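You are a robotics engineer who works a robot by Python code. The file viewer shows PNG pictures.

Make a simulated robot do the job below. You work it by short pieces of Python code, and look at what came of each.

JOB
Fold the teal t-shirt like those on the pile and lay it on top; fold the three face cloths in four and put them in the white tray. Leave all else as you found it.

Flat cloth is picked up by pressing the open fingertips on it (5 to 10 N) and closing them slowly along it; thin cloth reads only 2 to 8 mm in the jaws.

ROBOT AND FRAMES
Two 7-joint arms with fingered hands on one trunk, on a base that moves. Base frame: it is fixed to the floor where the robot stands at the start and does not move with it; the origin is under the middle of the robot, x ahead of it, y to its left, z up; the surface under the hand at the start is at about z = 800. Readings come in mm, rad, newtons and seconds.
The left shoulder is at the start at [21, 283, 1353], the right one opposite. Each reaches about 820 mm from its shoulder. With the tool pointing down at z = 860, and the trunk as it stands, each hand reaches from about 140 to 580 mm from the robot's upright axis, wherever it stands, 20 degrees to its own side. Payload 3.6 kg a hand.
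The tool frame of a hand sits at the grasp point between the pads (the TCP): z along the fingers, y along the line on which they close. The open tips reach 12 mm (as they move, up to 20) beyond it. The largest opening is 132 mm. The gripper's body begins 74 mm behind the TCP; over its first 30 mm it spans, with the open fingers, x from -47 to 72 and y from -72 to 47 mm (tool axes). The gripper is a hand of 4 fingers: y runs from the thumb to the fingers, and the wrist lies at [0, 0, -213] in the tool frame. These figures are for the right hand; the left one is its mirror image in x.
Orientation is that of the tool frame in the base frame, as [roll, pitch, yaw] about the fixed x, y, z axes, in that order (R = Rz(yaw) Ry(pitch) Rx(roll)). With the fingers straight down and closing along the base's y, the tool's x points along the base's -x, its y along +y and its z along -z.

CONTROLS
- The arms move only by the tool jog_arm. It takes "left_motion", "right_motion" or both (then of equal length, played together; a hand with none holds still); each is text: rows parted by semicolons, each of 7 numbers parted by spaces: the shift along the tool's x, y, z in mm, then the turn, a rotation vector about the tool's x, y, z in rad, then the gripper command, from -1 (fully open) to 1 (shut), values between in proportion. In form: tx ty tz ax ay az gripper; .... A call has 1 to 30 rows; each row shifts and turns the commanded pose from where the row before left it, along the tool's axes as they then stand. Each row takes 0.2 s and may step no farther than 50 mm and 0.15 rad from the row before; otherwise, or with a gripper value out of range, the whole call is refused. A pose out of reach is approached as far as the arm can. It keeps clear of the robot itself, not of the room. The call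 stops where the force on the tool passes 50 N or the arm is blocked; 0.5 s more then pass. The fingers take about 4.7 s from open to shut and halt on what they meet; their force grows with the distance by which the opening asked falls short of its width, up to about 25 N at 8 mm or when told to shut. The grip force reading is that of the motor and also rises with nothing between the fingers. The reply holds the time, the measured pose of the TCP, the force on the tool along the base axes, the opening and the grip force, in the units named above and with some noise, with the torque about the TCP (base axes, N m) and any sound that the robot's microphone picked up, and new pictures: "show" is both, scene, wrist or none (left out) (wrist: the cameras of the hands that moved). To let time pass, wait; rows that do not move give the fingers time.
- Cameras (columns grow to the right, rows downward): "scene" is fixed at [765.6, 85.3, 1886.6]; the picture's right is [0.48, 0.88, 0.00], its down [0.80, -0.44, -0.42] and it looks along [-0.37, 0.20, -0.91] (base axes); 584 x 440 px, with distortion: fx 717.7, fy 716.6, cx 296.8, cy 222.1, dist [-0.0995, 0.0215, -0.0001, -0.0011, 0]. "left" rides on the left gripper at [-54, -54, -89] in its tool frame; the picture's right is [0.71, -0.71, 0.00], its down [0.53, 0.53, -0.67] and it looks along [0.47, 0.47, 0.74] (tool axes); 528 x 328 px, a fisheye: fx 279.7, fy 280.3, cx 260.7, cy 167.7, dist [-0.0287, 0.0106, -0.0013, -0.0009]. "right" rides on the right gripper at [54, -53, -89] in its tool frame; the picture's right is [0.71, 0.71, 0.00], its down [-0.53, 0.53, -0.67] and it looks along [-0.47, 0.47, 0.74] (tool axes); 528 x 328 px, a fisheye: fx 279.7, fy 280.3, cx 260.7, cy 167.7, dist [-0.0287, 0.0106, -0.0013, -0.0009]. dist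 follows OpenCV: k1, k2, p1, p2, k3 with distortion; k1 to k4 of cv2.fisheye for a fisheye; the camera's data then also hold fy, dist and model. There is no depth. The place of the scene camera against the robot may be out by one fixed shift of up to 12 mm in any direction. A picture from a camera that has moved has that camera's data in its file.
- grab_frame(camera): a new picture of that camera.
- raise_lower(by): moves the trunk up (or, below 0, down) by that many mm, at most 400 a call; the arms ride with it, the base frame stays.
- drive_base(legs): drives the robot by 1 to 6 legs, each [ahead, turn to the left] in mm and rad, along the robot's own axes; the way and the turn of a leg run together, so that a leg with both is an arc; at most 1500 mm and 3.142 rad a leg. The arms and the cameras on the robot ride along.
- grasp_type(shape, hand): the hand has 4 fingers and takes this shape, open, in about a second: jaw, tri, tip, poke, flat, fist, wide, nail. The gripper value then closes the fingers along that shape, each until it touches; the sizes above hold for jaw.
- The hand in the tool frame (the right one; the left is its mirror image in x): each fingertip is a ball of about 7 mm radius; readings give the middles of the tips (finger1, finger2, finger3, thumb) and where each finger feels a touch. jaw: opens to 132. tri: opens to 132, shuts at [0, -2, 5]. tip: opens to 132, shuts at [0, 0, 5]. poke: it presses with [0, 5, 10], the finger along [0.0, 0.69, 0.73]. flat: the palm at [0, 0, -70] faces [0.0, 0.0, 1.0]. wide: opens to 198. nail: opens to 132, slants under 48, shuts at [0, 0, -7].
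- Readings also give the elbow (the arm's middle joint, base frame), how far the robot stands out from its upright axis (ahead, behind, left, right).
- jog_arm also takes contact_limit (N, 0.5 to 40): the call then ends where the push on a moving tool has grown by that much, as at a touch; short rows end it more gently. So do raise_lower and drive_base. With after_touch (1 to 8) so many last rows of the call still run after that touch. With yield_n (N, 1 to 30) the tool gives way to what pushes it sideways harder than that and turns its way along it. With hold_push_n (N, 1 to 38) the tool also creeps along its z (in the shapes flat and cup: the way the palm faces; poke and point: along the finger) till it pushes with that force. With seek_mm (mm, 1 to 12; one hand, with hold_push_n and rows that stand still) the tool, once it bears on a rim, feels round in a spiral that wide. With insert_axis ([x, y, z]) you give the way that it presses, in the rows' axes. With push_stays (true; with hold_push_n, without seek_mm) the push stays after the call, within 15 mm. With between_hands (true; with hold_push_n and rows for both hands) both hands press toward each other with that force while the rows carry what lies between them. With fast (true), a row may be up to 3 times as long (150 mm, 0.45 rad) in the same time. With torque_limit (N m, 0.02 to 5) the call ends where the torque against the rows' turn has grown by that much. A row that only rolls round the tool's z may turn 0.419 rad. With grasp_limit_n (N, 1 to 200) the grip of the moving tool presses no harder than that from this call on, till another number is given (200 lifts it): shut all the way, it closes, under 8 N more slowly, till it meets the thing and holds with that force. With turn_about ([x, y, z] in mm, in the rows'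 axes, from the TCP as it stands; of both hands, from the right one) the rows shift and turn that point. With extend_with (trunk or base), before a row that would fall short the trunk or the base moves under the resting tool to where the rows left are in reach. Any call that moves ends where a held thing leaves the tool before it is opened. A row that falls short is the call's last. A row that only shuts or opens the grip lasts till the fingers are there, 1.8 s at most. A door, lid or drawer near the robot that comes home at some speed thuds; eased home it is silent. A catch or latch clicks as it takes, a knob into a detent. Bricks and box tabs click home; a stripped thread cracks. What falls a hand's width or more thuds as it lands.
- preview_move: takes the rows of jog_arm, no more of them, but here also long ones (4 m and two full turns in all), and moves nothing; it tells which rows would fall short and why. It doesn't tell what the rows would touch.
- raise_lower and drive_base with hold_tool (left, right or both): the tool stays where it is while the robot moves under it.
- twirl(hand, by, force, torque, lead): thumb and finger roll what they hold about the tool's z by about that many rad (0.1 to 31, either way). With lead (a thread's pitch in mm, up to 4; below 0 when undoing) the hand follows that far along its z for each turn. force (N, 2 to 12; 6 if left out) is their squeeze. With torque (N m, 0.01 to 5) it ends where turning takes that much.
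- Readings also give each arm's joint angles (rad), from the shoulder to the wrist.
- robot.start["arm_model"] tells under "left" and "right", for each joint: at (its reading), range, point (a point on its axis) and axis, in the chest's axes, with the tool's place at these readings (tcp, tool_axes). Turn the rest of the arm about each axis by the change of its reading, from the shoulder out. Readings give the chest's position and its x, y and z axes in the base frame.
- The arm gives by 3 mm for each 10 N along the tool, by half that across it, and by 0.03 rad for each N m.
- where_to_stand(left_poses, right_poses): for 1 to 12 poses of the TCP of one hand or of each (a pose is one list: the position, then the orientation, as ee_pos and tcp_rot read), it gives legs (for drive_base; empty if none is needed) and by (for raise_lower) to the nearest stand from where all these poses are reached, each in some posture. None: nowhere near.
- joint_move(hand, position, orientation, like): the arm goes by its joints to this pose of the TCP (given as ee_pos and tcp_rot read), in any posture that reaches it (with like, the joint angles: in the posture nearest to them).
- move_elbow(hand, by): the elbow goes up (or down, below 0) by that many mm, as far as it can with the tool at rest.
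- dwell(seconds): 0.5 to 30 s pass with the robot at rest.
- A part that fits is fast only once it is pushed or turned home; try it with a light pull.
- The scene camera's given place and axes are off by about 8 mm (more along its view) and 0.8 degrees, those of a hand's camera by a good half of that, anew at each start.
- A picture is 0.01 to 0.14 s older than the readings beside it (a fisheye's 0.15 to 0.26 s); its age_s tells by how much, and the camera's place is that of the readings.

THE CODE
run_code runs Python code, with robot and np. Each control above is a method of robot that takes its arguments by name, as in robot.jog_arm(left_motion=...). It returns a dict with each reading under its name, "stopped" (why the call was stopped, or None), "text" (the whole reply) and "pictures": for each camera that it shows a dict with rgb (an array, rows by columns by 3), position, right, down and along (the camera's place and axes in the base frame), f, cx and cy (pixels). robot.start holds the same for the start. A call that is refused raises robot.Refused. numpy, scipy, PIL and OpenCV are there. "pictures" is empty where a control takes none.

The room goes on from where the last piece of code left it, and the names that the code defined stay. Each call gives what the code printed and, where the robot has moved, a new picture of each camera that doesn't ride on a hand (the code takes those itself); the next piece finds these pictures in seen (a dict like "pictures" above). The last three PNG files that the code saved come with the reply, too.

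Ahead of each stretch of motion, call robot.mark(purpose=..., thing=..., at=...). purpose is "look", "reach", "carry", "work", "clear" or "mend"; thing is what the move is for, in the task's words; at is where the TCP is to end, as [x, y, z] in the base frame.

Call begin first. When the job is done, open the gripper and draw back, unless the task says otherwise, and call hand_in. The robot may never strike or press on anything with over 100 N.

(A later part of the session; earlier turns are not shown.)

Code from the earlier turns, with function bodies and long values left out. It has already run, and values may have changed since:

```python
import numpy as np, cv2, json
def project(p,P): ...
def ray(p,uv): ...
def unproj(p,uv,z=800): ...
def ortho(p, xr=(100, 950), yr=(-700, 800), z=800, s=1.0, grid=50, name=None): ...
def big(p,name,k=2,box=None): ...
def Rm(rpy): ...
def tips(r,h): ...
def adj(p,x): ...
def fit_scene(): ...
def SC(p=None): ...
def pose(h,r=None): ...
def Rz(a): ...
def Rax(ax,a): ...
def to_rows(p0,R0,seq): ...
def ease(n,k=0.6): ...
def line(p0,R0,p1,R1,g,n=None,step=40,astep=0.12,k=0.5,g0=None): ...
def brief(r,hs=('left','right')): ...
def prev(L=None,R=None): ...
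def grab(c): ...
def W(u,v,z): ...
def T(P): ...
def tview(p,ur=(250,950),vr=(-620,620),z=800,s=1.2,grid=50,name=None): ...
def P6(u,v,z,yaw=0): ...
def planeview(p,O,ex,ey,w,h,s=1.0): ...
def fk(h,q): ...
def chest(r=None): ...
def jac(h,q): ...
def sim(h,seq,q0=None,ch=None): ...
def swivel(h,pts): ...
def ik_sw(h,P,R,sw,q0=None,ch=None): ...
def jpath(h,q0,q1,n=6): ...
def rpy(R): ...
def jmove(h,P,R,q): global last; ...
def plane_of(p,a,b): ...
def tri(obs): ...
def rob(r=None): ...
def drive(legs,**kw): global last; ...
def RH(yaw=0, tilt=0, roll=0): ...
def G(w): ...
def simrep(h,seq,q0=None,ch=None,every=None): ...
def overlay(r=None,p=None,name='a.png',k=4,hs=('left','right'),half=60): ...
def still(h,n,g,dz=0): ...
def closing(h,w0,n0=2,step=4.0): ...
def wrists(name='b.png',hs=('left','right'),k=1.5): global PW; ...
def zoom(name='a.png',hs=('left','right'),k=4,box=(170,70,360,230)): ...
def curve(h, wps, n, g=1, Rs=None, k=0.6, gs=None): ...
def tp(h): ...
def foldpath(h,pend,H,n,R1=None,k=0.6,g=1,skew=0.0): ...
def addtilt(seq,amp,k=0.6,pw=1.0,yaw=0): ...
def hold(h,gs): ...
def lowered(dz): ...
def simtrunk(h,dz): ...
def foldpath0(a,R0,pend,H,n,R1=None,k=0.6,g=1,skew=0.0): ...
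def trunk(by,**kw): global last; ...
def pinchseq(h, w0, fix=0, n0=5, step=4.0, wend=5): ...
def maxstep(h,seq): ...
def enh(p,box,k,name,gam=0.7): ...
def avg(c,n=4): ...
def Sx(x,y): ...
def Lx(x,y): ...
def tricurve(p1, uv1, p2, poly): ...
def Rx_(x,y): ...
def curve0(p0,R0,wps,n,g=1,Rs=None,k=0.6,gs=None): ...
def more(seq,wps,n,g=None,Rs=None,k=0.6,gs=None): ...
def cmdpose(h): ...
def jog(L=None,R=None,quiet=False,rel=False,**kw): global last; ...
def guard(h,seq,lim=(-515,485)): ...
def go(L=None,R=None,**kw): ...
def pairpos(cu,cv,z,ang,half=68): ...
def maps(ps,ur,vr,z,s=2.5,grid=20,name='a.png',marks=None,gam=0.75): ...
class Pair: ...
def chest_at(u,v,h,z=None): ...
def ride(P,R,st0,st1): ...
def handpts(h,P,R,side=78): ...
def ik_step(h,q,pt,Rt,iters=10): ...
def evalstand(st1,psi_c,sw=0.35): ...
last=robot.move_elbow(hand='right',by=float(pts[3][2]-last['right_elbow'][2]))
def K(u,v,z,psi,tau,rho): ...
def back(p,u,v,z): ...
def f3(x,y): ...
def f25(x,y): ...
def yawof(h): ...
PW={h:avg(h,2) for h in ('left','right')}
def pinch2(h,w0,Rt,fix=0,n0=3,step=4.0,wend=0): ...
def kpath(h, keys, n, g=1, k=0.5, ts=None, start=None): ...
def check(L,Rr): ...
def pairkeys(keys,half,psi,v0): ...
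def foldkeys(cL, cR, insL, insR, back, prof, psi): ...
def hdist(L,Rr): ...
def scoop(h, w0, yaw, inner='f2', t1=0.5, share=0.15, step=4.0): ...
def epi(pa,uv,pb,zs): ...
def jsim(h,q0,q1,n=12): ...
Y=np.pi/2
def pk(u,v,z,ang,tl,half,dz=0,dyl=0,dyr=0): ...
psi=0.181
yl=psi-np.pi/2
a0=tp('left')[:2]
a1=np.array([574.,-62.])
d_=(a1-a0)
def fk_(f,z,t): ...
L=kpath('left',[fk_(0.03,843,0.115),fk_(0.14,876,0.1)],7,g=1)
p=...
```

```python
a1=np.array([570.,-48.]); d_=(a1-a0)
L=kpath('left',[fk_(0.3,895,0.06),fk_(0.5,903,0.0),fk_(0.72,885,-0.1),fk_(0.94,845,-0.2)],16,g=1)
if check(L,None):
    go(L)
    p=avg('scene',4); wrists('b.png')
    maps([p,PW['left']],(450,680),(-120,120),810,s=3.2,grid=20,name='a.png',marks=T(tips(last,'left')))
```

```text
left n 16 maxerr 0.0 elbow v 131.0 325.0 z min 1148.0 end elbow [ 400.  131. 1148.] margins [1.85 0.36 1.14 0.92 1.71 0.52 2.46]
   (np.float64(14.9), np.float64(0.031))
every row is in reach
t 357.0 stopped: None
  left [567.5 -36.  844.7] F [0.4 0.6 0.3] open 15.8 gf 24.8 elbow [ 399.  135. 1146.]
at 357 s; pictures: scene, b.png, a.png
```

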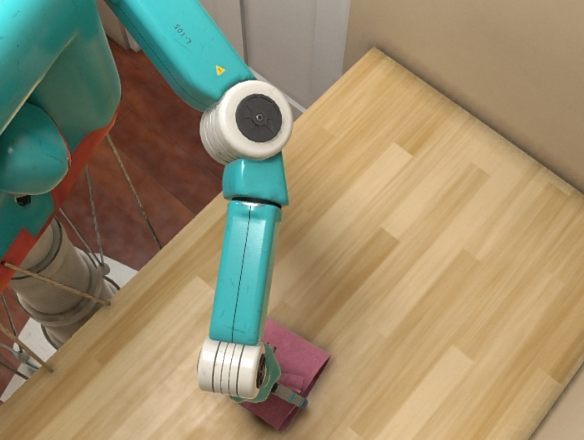

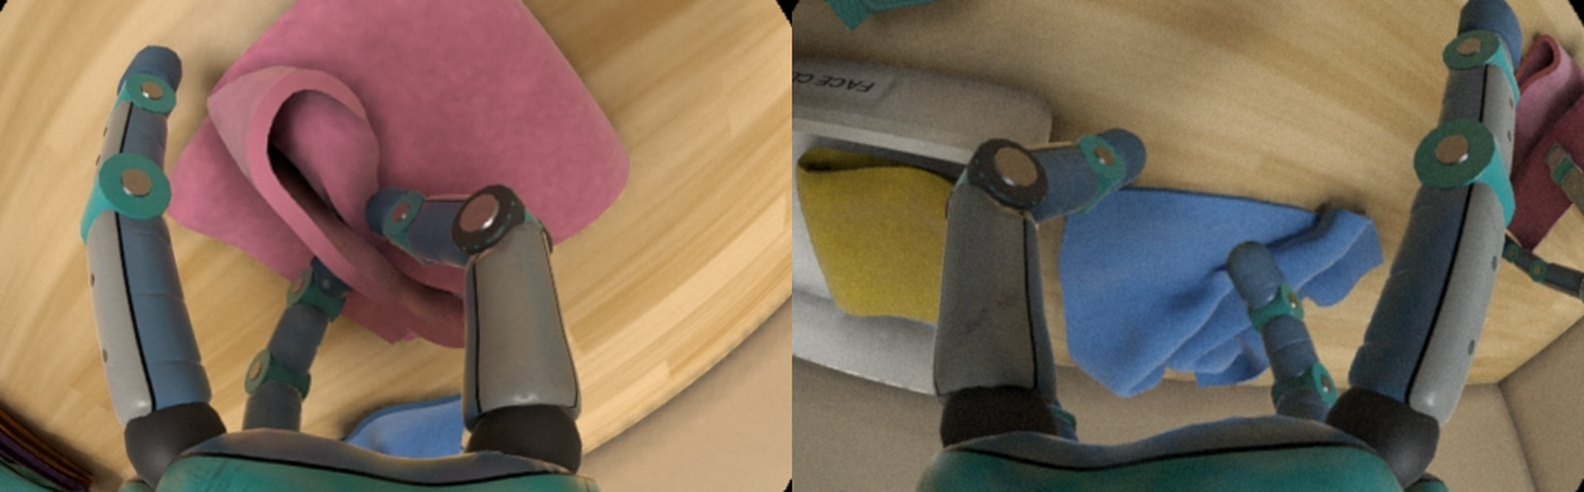

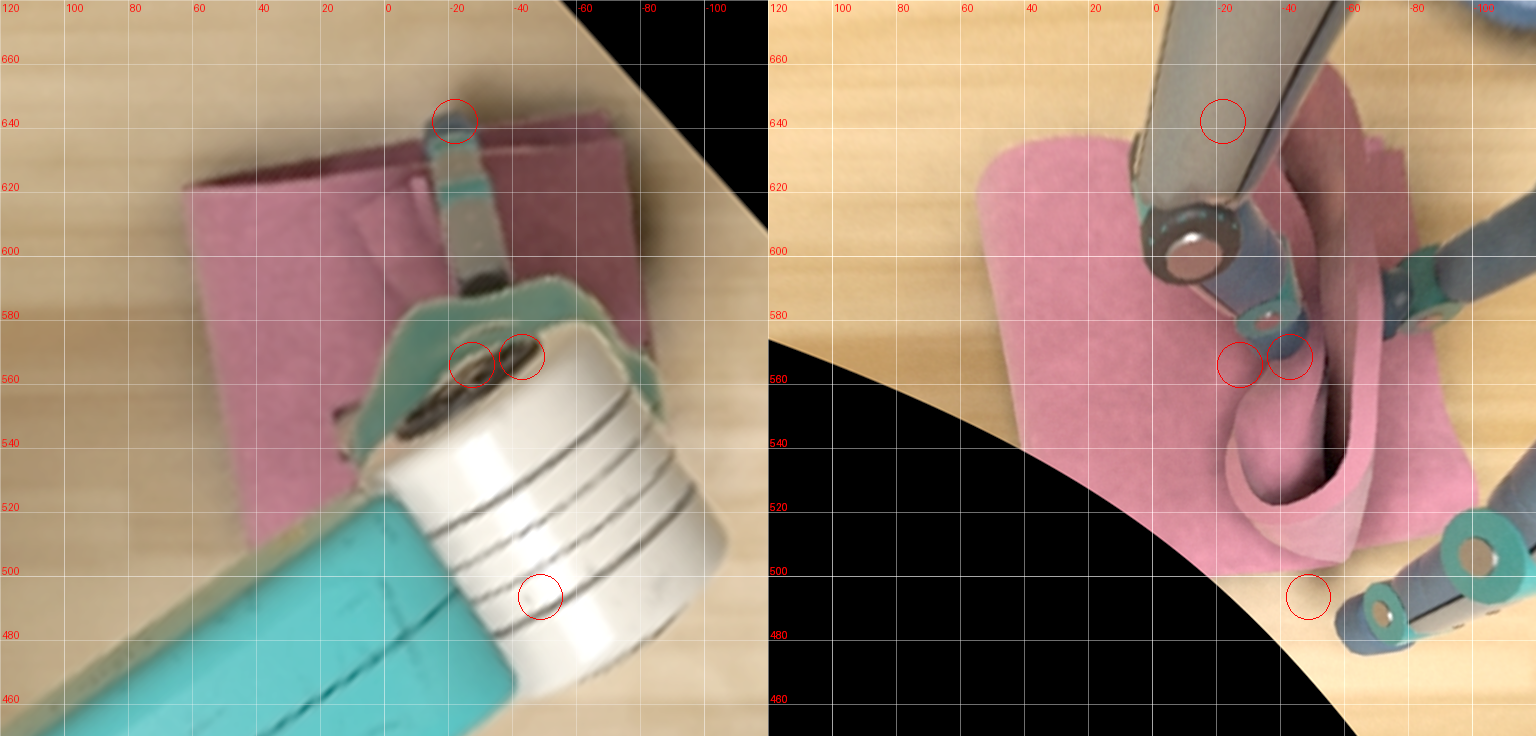

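```python
L=kpath('left',[(569,-43,837,yl,-0.2),(570,-48,831,yl,-0.2)],5,g=1)
a=T(L[-1][0]); R0=L[-1][1]; e_=np.array([np.sin(psi),-np.cos(psi),0])
L+=[(W(*(a+e_*d+[0,0,dz])),R0,G(w)) for d,dz,w in ((0,0,0),(0,0,18),(1,1,25),(2,2,31),(3,4,36))]
L+=kpath('left',[(*(a+e_*14+[0,0,12]),yl,-0.15),(*(a+e_*22+[0,0,24]),yl,-0.08),(*(a+e_*18+[0,0,50]),yl,-0.03)],8,g=G(36),start=L[-1][:2])
if check(L,None):
    go(L)
    p=avg('scene',4); wrists('b.png')
    maps([p,PW['left']],(450,680),(-120,120),815,s=3.2,grid=20,name='a.png',marks=T(tips(last,'left')))
```

```text
left n 18 maxerr 0.0 elbow v 108.0 153.0 z min 1142.0 end elbow [ 403.  153. 1154.] margins [1.85 0.29 1.15 0.82 1.78 0.54 2.56]
   (np.float64(8.6), np.float64(0.042))
every row is in reach
t 361.0 stopped: None
  left [573.2 -65.7 880.3] F [-0.2  0.2 -0.2] open 36.7 gf 0.1 elbow [ 404.  153. 1156.]
at 361 s; pictures: scene, b.png, a.png
```

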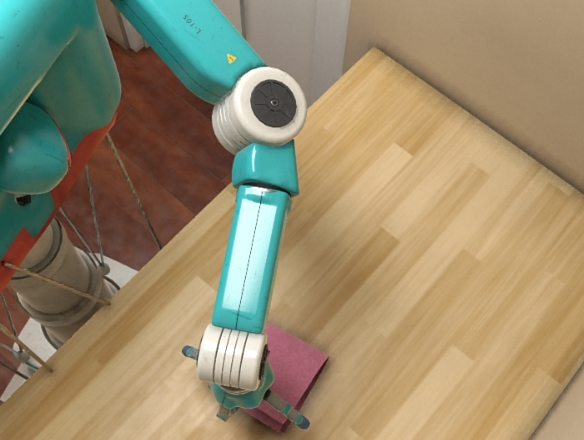

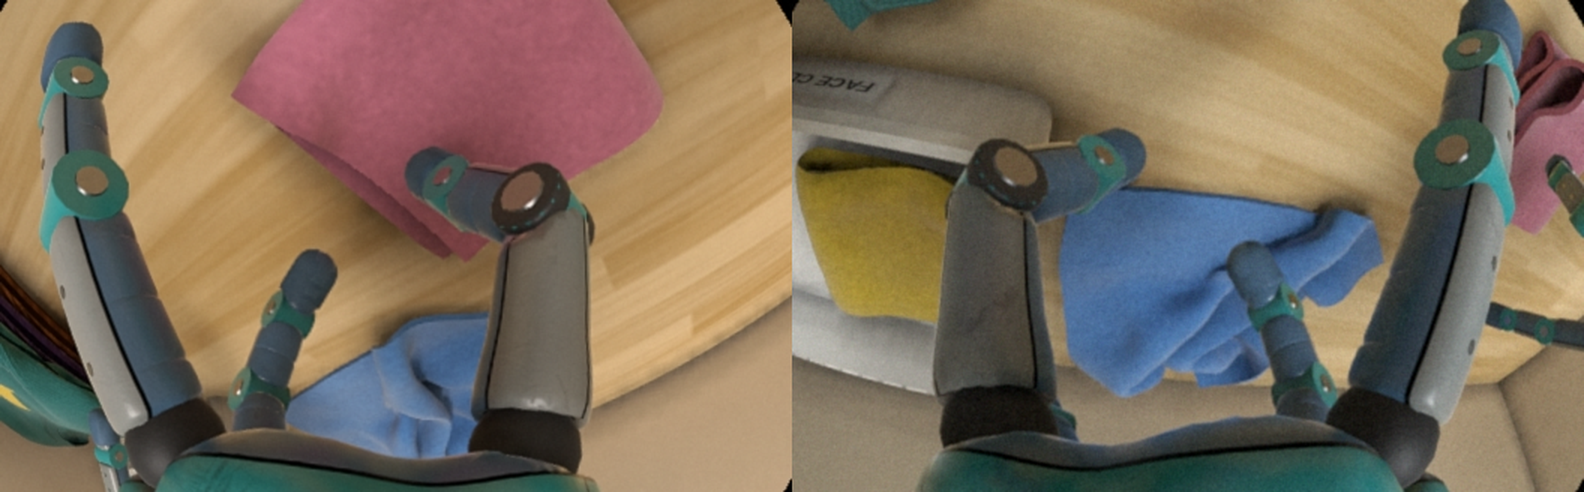

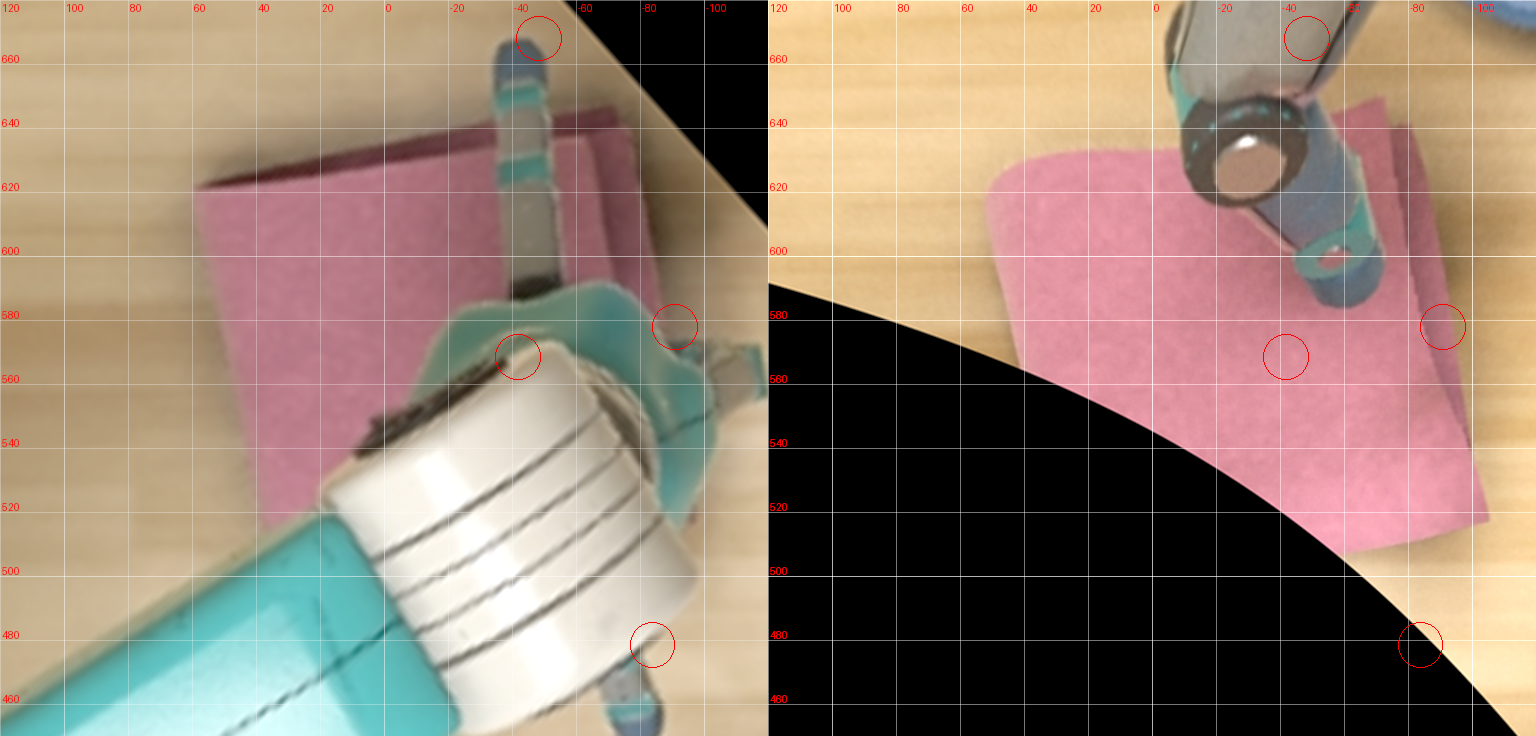

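```python
ys=0.19+np.pi/2
L=kpath('left',[(572,40,895,yl+0.3,0.0),(575,165,900,yl+0.9,0.05)],18,g=G(30),ts=[0.42,1])
Rr=kpath('right',[(625,-190,890,1.45,0.17),(577,-74,862,ys,0.2)],18,g=G(46),ts=[0.48,1])
print(hdist(L,Rr))
if check(L,Rr):
    robot.mark(purpose='reach',thing='pink face cloth',at=[float(x) for x in W(577,-72,820)])
    go(L,Rr)
    wrists('b.png')
    maps([PW['right']],(490,660),(-130,60),810,s=4.5,grid=20,name='a.png',marks=T(tips(last,'right')))
```

```text
[116. 124. 134. 135. 136. 138. 140. 142. 145. 149. 153. 156. 156. 144.
 133. 124. 116. 109.]
left n 18 maxerr 0.0 elbow v 161.0 331.0 z min 1155.0 end elbow [ 329.  331. 1156.] margins [1.84 0.46 1.24 1.02 1.76 0.55 2.65]
   (np.float64(16.5), np.float64(0.074))
right n 18 maxerr 0.0 elbow v -497.0 -378.0 z min 1039.0 end elbow [ 467. -378. 1040.] margins [1.51 0.63 1.82 0.73 2.14 0.3  2.45]
   (np.float64(16.0), np.float64(0.043))
  dist [221. 234. 245. 251. 250. 245.]
every row is in reach
t 365.1 stopped: None
  left [576.1 164.5 900.5] F [-0.3  0.1 -0.1] open 29.0 gf 0.1 elbow [ 329.  330. 1155.]
  right [577.5 -73.6 862.6] F [-0.4 -0.4  0.2] open 44.4 gf 0.0 elbow [ 470. -379. 1041.]
at 365 s; pictures: scene, b.png, a.png
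```

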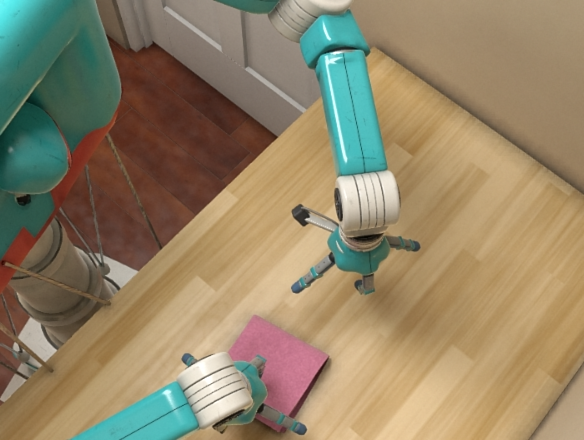

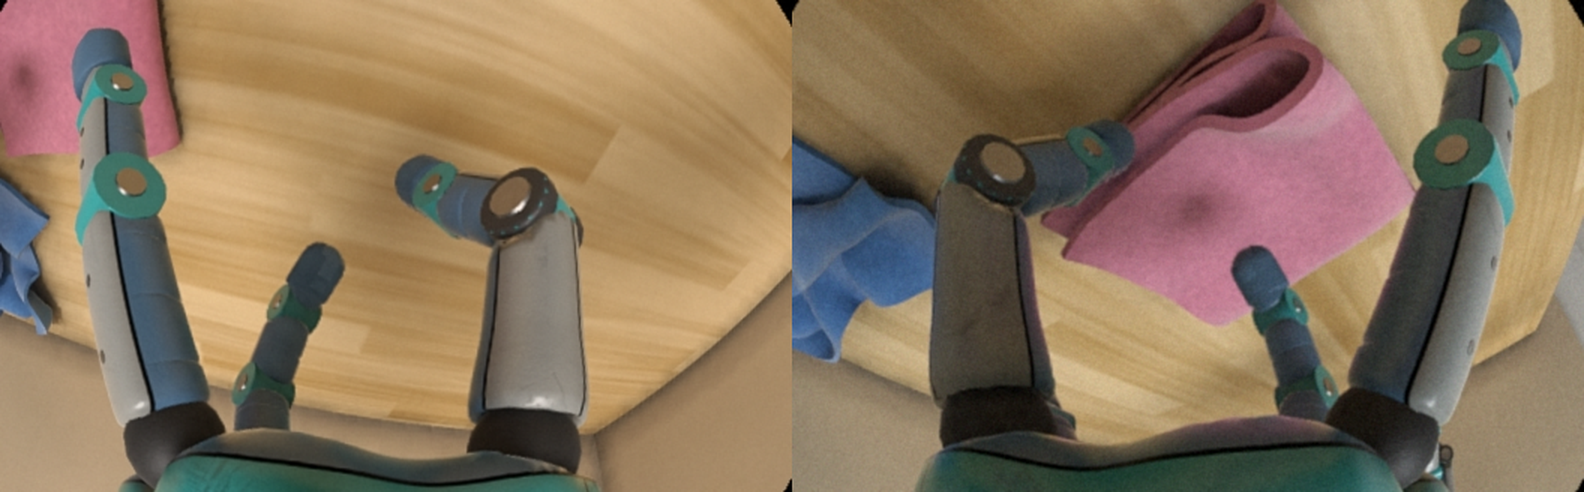

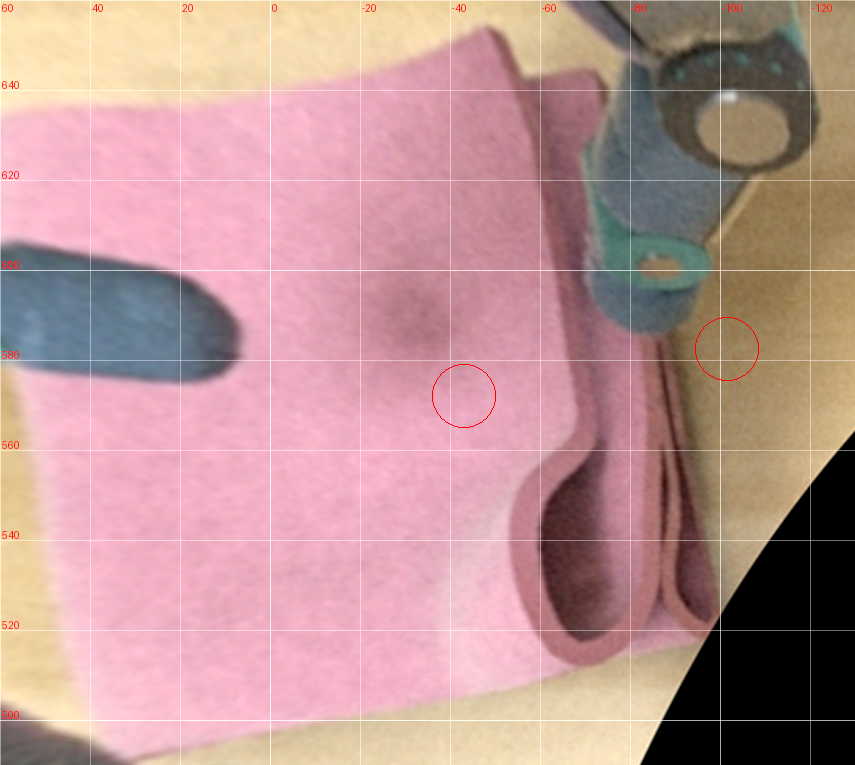

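```python
Rr=kpath('right',[(577.5,-73,842,ys,0.17),(577.5,-72,825,ys,0.17)],6,g=G(46))
go(None,Rr)
jog(None,hold('right',[G(46)]*5),rel=True,hold_push_n=7)
print(T(tips(last,'right')).round(1), last.get('right_touch'))
wrists('b.png',hs=('right',),k=2.5)
```

```text
t 366.6 stopped: None
  right [577.3 -72.4 825. ] F [ 0.1 -0.1  1. ] open 44.7 gf 0.1 elbow [ 463. -372. 1037.]
t 367.9 stopped: None
  right [577.1 -71.2 820.1] F [ 0.9 -0.5  4.8] open 46.2 gf 0.1 elbow [ 462. -371. 1037.]
[[482.4 -89.6 828.7]
 [572.6 -41.4 820.8]
 [671.1 -55.2 828.4]
 [581.9 -99.5 808.8]] [None, None, None, [-0.5, -32.0, 13.2]]
at 368 s; pictures: scene, b.png
```

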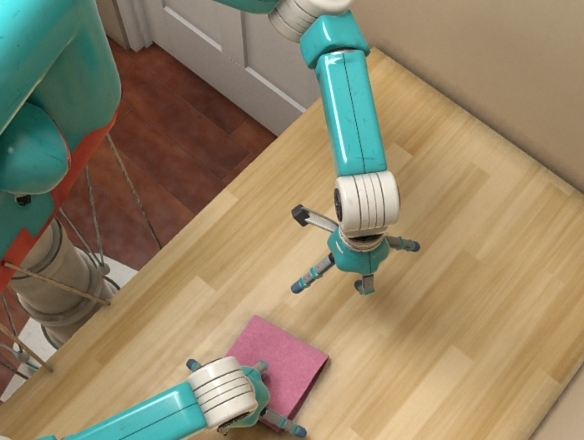

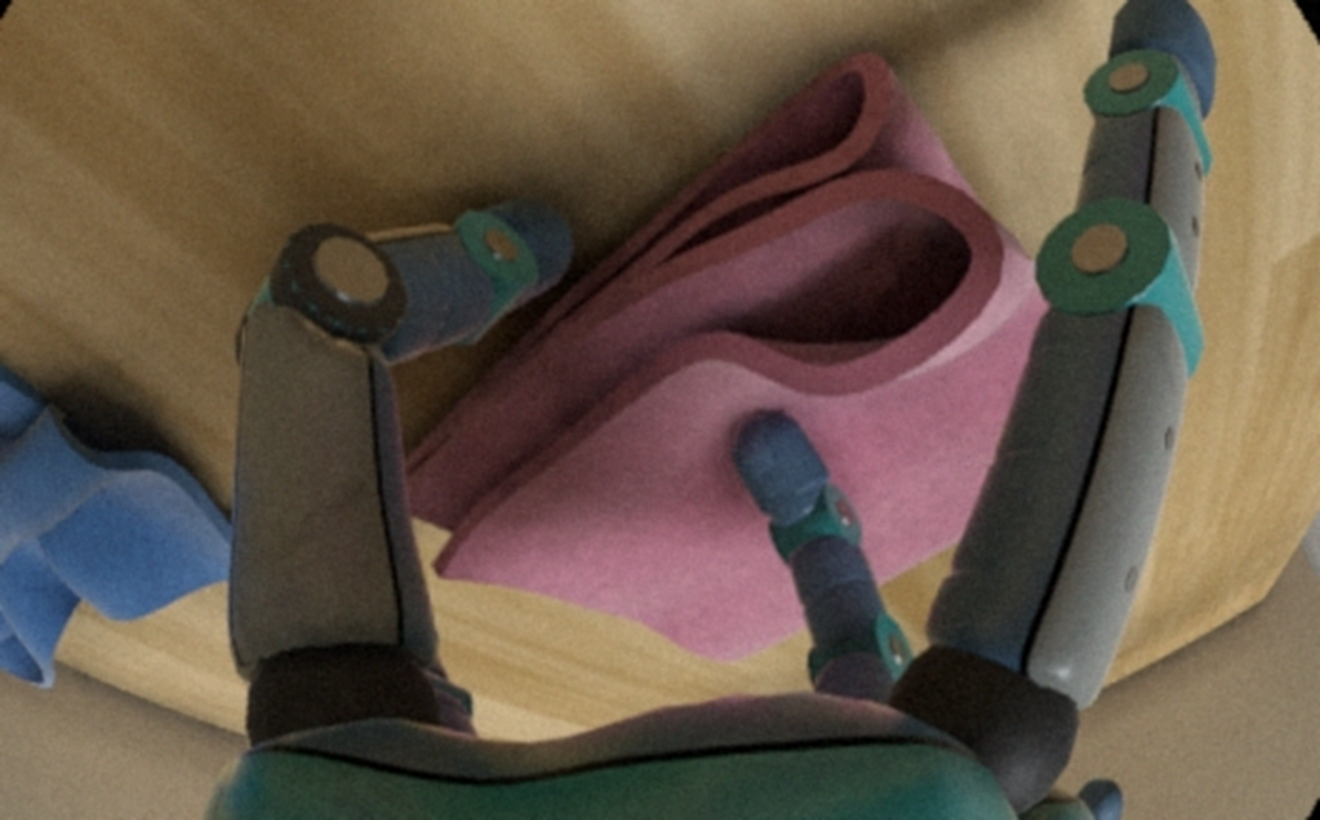

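```python
Rr=scoop('right',46,ys,t1=0.36,share=0.25,step=3.5)
if check(None,Rr):
    jog(None,Rr,rel=True,hold_push_n=7)
    print(T(tips(last,'right')).round(1), last.get('right_touch'))
    wrists('b.png',hs=('right',),k=2.5)
```

```text
right n 12 maxerr 0.0 elbow v -389.0 -374.0 z min 1028.0 end elbow [ 449. -389. 1028.] margins [1.63 0.61 1.78 1.07 2.15 0.55 2.33]
   (np.float64(1.6), np.float64(0.035))
every row is in reach
t 370.8 stopped: None
  right [577.  -62.9 818.2] F [ 1.  -2.5  6.5] open 19.6 gf 25.1 elbow [ 451. -389. 1028.]
[[501.3 -77.4 815.5]
 [574.4 -52.4 821.1]
 [654.6 -46.9 816.3]
 [578.6 -69.7 813.4]] None
at 371 s; pictures: scene, b.png
```

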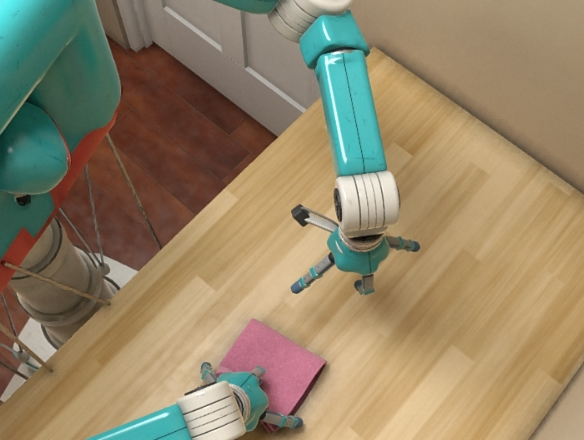

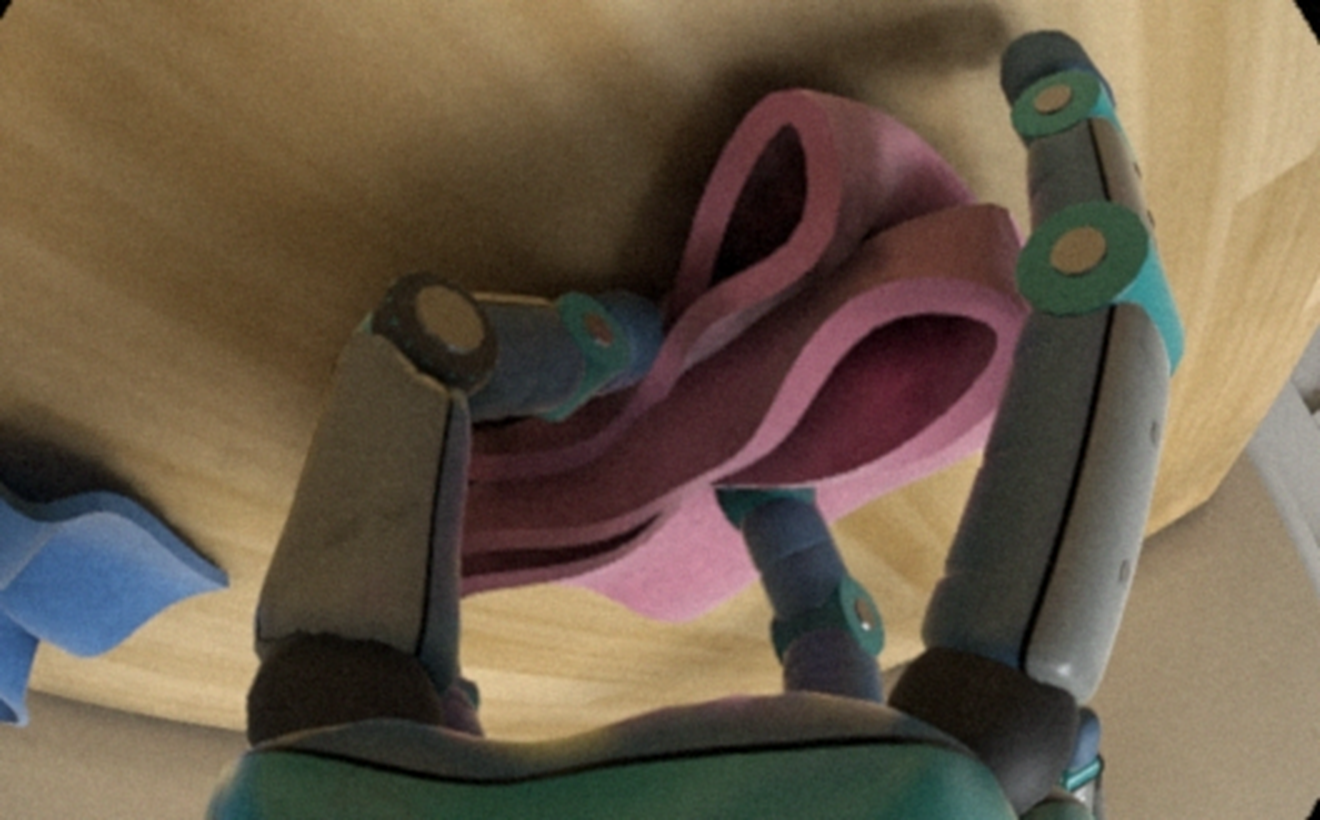

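```python
R1=kpath('right',[(577,-60,865,ys,0.36),(590,-70,920,1.7,0.34),(625,-105,965,1.62,0.32,-0.08)],12,g=1)
if check(None,R1):
    robot.mark(purpose='carry',thing='pink face cloth',at=[float(x) for x in W(792,-430,850)])
    go(None,R1)
    wrists('b.png'); p=avg('scene',3); enh(p,(160,300,380,440),5,'a.png')
```

```text
right n 12 maxerr 0.0 elbow v -414.0 -388.0 z min 1029.0 end elbow [ 493. -414. 1060.] margins [1.64 0.64 1.83 0.7  2.1  0.3  2.33]
   (np.float64(19.3), np.float64(0.033))
every row is in reach
t 373.6 stopped: None
  right [ 624.2 -105.4  965.6] F [-0.1 -0.4 -0.4] open 18.3 gf 25.1 elbow [ 495. -415. 1061.]
at 375 s; pictures: scene, b.png, a.png
```

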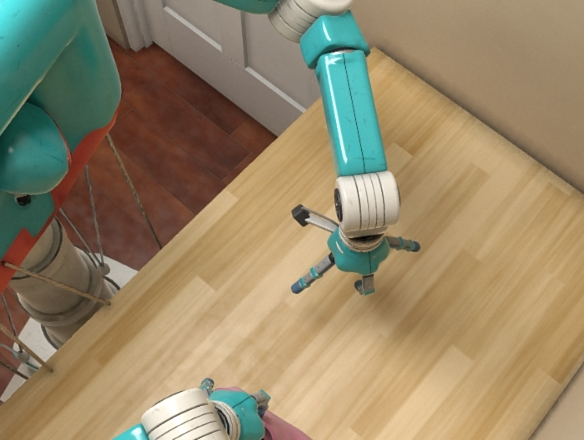

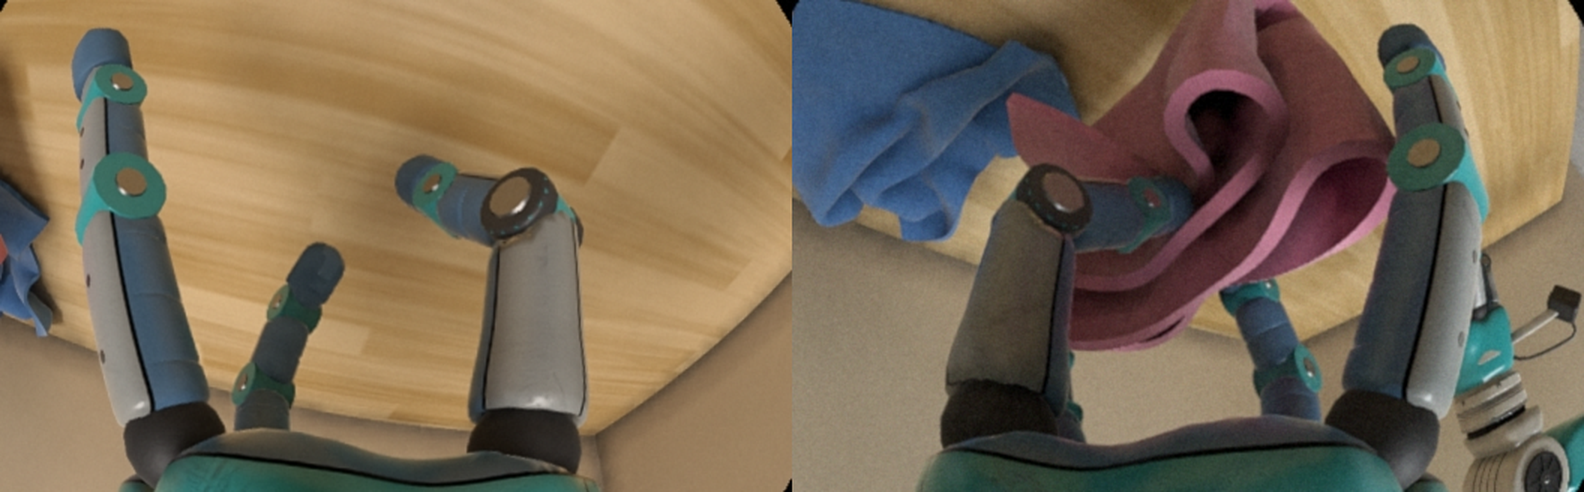

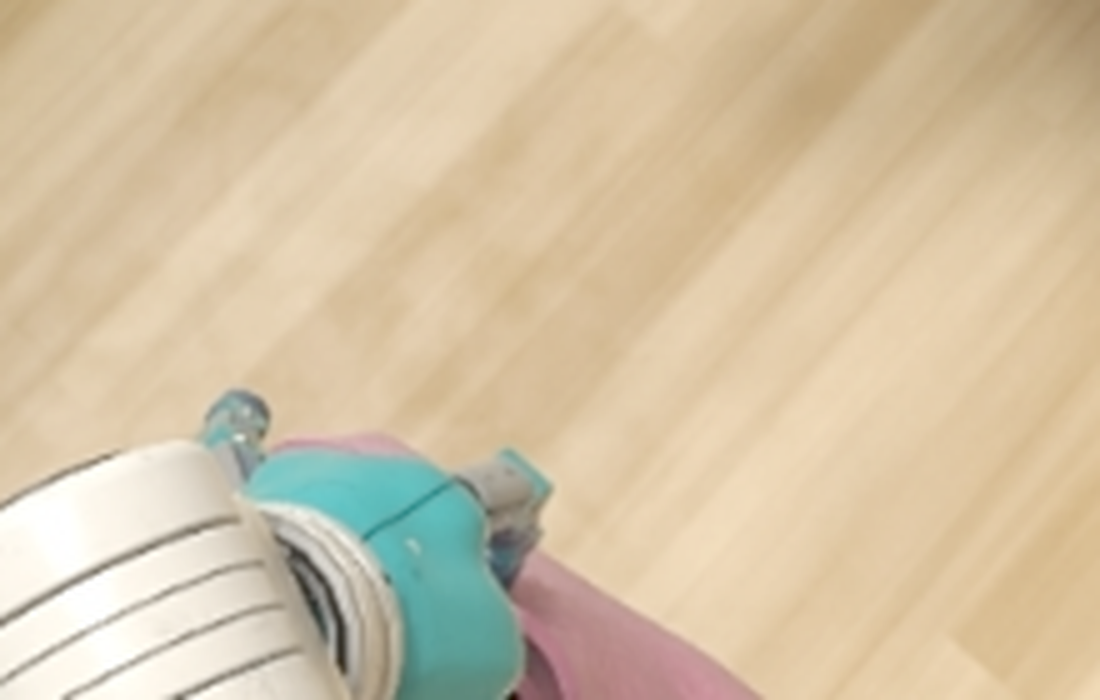

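```python
pr=avg('right',6); enh(pr,(110,0,430,250),5,'b.png')
P0,R0=pose('right'); d=ray(pr,[(146,63)])[0]
for t in range(90,200,10):
    X=pr['position']+d*t; print(t,(T(X)-T(P0)).round(),round(np.linalg.norm(X-P0)))
```

```text
90 [ -8. -59.  -9.] 60
100 [ -3. -57. -17.] 59
110 [  3. -54. -25.] 60
120 [  8. -52. -34.] 63
130 [ 14. -50. -42.] 66
140 [ 19. -48. -50.] 72
150 [ 24. -46. -58.] 78
160 [ 30. -43. -66.] 84
170 [ 35. -41. -74.] 92
180 [ 41. -39. -82.] 100
190 [ 46. -37. -90.] 108
at 375 s; pictures: b.png
```

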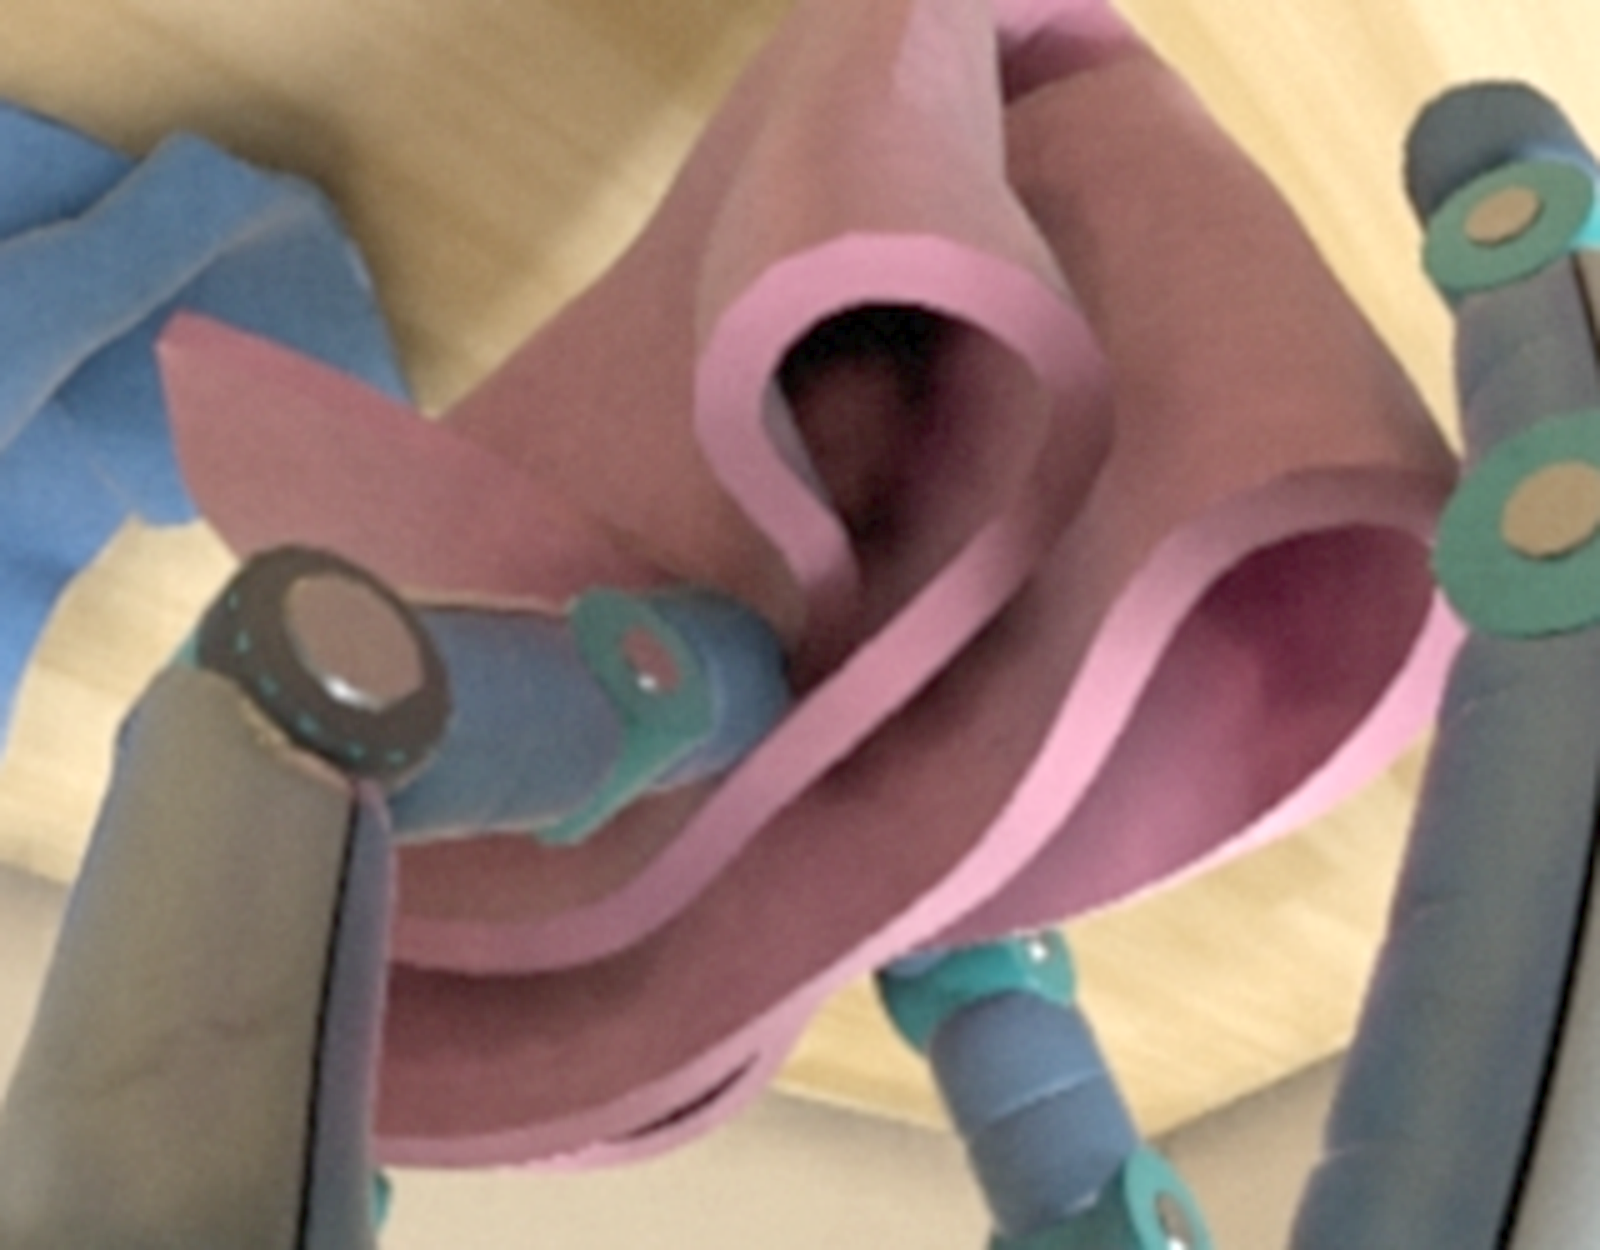

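```python
Pt,Rt=W(792,-460,1010),RH(Y,-0.12,-0.15)
keys=[(792,-460,960,Y,-0.15,-0.1),(792,-445,932,Y,-0.2,-0.07),(792,-410,903,Y,-0.27,-0.03),(792,-376,877,Y,-0.3,0)]
R3=kpath('right',keys,16,start=(Pt,Rt))
for sw in (0,0.2,0.3):
    qq,e,pts=ik_sw('right',Pt,Rt,sw); print(sw,round(e,1),T(pts[3]).round(),qq.round(2)); simrep('right',R3,q0=qq)
qq,e,pts=ik_sw('right',Pt,Rt,0.2); print(jsim('right',last['right_joint angles'],qq))
```

```text
0 5.1 [ 506. -502. 1097.] [ 0.55  0.61  0.11  1.47  0.4  -1.96 -1.35]
right n 16 maxerr 0.0 elbow v -501.0 -415.0 z min 1083.0 end elbow [ 521. -415. 1088.] margins [1.69 0.78 2.42 0.96 2.47 0.04 1.66]
0.2 2.7 [ 506. -507. 1100.] [ 0.55  0.63  0.09  1.48  0.43 -1.96 -1.32]
right n 16 maxerr 0.0 elbow v -506.0 -418.0 z min 1086.0 end elbow [ 522. -418. 1089.] margins [1.69 0.8  2.39 0.96 2.43 0.05 1.68]
0.3 1.6 [ 506. -509. 1102.] [ 0.55  0.64  0.08  1.48  0.45 -1.96 -1.31]
right n 16 maxerr 0.0 elbow v -508.0 -419.0 z min 1087.0 end elbow [ 523. -419. 1090.] margins [1.69 0.81 2.38 0.96 2.42 0.06 1.69]
[[ 624. -106.  967.  494. -416. 1061.]
 [ 653. -132.  968.  496. -424. 1064.]
 [ 680. -160.  969.  498. -432. 1067.]
 [ 704. -190.  971.  500. -441. 1070.]
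 [ 725. -222.  974.  502. -449. 1073.]
 [ 744. -255.  978.  503. -457. 1077.]
 [ 759. -289.  982.  504. -466. 1080.]
 [ 772. -323.  986.  505. -474. 1084.]
 [ 782. -358.  991.  505. -482. 1088.]
 [ 788. -393.  997.  506. -491. 1092.]
 [ 792. -427. 1002.  506. -499. 1096.]
 [ 794. -460. 1008.  506. -507. 1100.]]
at 375 s; pictures: none, as the robot has not moved
```

```python
R2=kpath('right',[(700,-180,992,1.6,0.2,-0.18),(775,-320,998,Y,0.02,-0.22),(792,-425,985,Y,-0.12,-0.2),(792,-458,958,Y,-0.17,-0.12)],24,k=0.5)
R3=kpath('right',keys[1:],12,start=R2[-1][:2])
print(check(None,R2)); simrep('right',R2+R3)
print(np.array([T(x[3][3]) for x in sim('right',R2+R3)]).round()[::3])
```

```text
right n 24 maxerr 0.0 elbow v -562.0 -418.0 z min 1064.0 end elbow [ 513. -560. 1152.] margins [1.75 0.79 2.   0.7  2.02 0.26 1.99]
   (np.float64(23.0), np.float64(0.029))
every row is in reach
True
right n 36 maxerr 0.0 elbow v -562.0 -418.0 z min 1064.0 end elbow [ 545. -457. 1128.] margins [1.75 0.79 1.92 0.7  2.02 0.26 1.99]
[[ 498. -418. 1064.]
 [ 510. -430. 1078.]
 [ 520. -450. 1093.]
 [ 527. -474. 1109.]
 [ 529. -502. 1126.]
 [ 524. -530. 1139.]
 [ 516. -553. 1150.]
 [ 512. -562. 1154.]
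 [ 514. -556. 1150.]
 [ 523. -535. 1143.]
 [ 535. -501. 1135.]
 [ 543. -471. 1129.]]
at 375 s; pictures: scene
```

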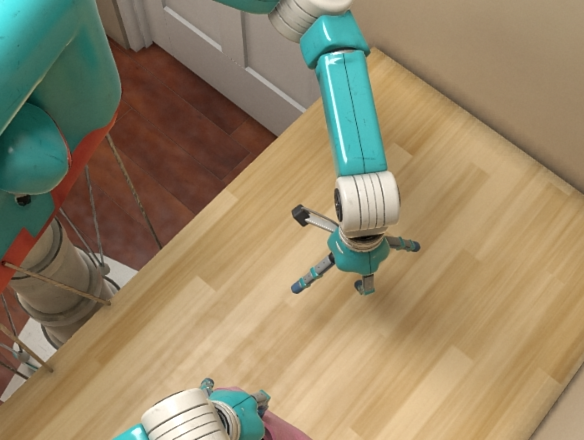

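```python
Pt,Rt=W(792,-460,1010),RH(Y,-0.14,-0.26)
keys=[(792,-460,960,Y,-0.17,-0.14),(792,-445,932,Y,-0.22,-0.08),(792,-410,903,Y,-0.27,-0.03),(792,-376,877,Y,-0.3,0)]
R3=kpath('right',keys,16,start=(Pt,Rt))
qq,e,pts=ik_sw('right',Pt,Rt,0.15); print(round(e,1),T(pts[3]).round(),qq.round(2)); simrep('right',R3,q0=qq)
J=jsim('right',last['right_joint angles'],qq); print(J[::2])
if e<1 and J[:,4].min()>-505:
    jmove('right',Pt,Rt,qq)
    pr=avg('right',4); big(pr,'b.png',3)
```

```text
0.2 [ 490. -463. 1066.] [ 0.52  0.44  0.29  1.6   0.13 -1.96 -1.52]
right n 16 maxerr 0.0 elbow v -463.0 -388.0 z min 1066.0 end elbow [ 512. -388. 1078.] margins [1.67 0.67 2.28 0.94 2.74 0.06 1.49]
[[ 624. -106.  967.  494. -416. 1061.]
 [ 686. -152.  981.  495. -423. 1062.]
 [ 736. -210.  993.  495. -432. 1064.]
 [ 772. -278. 1003.  494. -440. 1065.]
 [ 792. -350. 1009.  493. -449. 1065.]
 [ 796. -424. 1010.  491. -459. 1066.]]
t 376.8 stopped: None
  right [902.1, -161.9, 1010.5] [-2.997, 0.255, -2.753] F [-0.1, -0.1, -0.2] open 17.8 gf 24.9 elbow [621.9, -273.9, 1069.0]
  q [0.517, 0.461, 0.269, 1.602, 0.164, -1.963, -1.496]
at 378 s; pictures: scene, b.png
```

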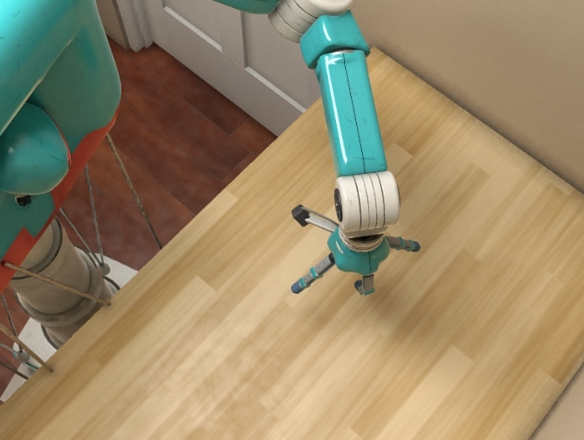

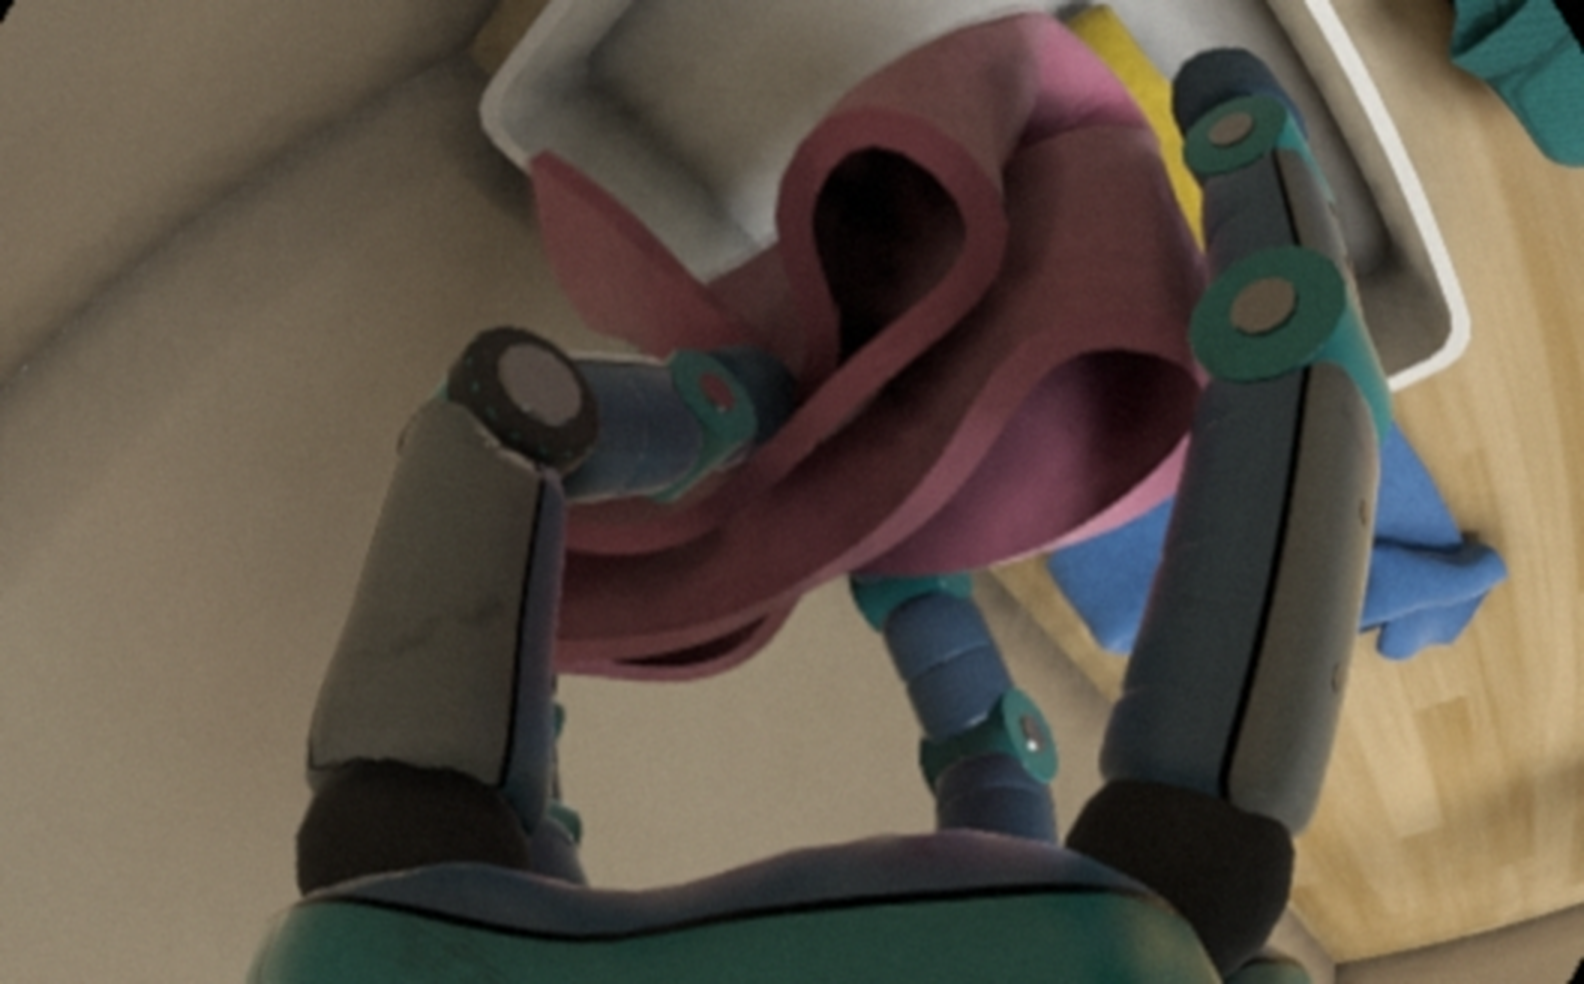

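```python
R3=kpath('right',keys,16)
if check(None,R3):
    go(None,R3)
    pr=avg('right',4); big(pr,'b.png',3)
    tview(pr,ur=(660,930),vr=(-570,-290),z=840,s=2.5,grid=20,name='a.png')
```

```text
right n 16 maxerr 0.0 elbow v -469.0 -392.0 z min 1067.0 end elbow [ 513. -392. 1078.] margins [1.67 0.68 2.3  0.94 2.7  0.06 1.51]
   (np.float64(13.9), np.float64(0.033))
every row is in reach
t 381.8 stopped: None
  right [ 792.8 -375.1  876.7] F [-0.3 -0.4  0.2] open 17.8 gf 25.1 elbow [ 514. -394. 1079.]
at 382 s; pictures: scene, b.png, a.png
```

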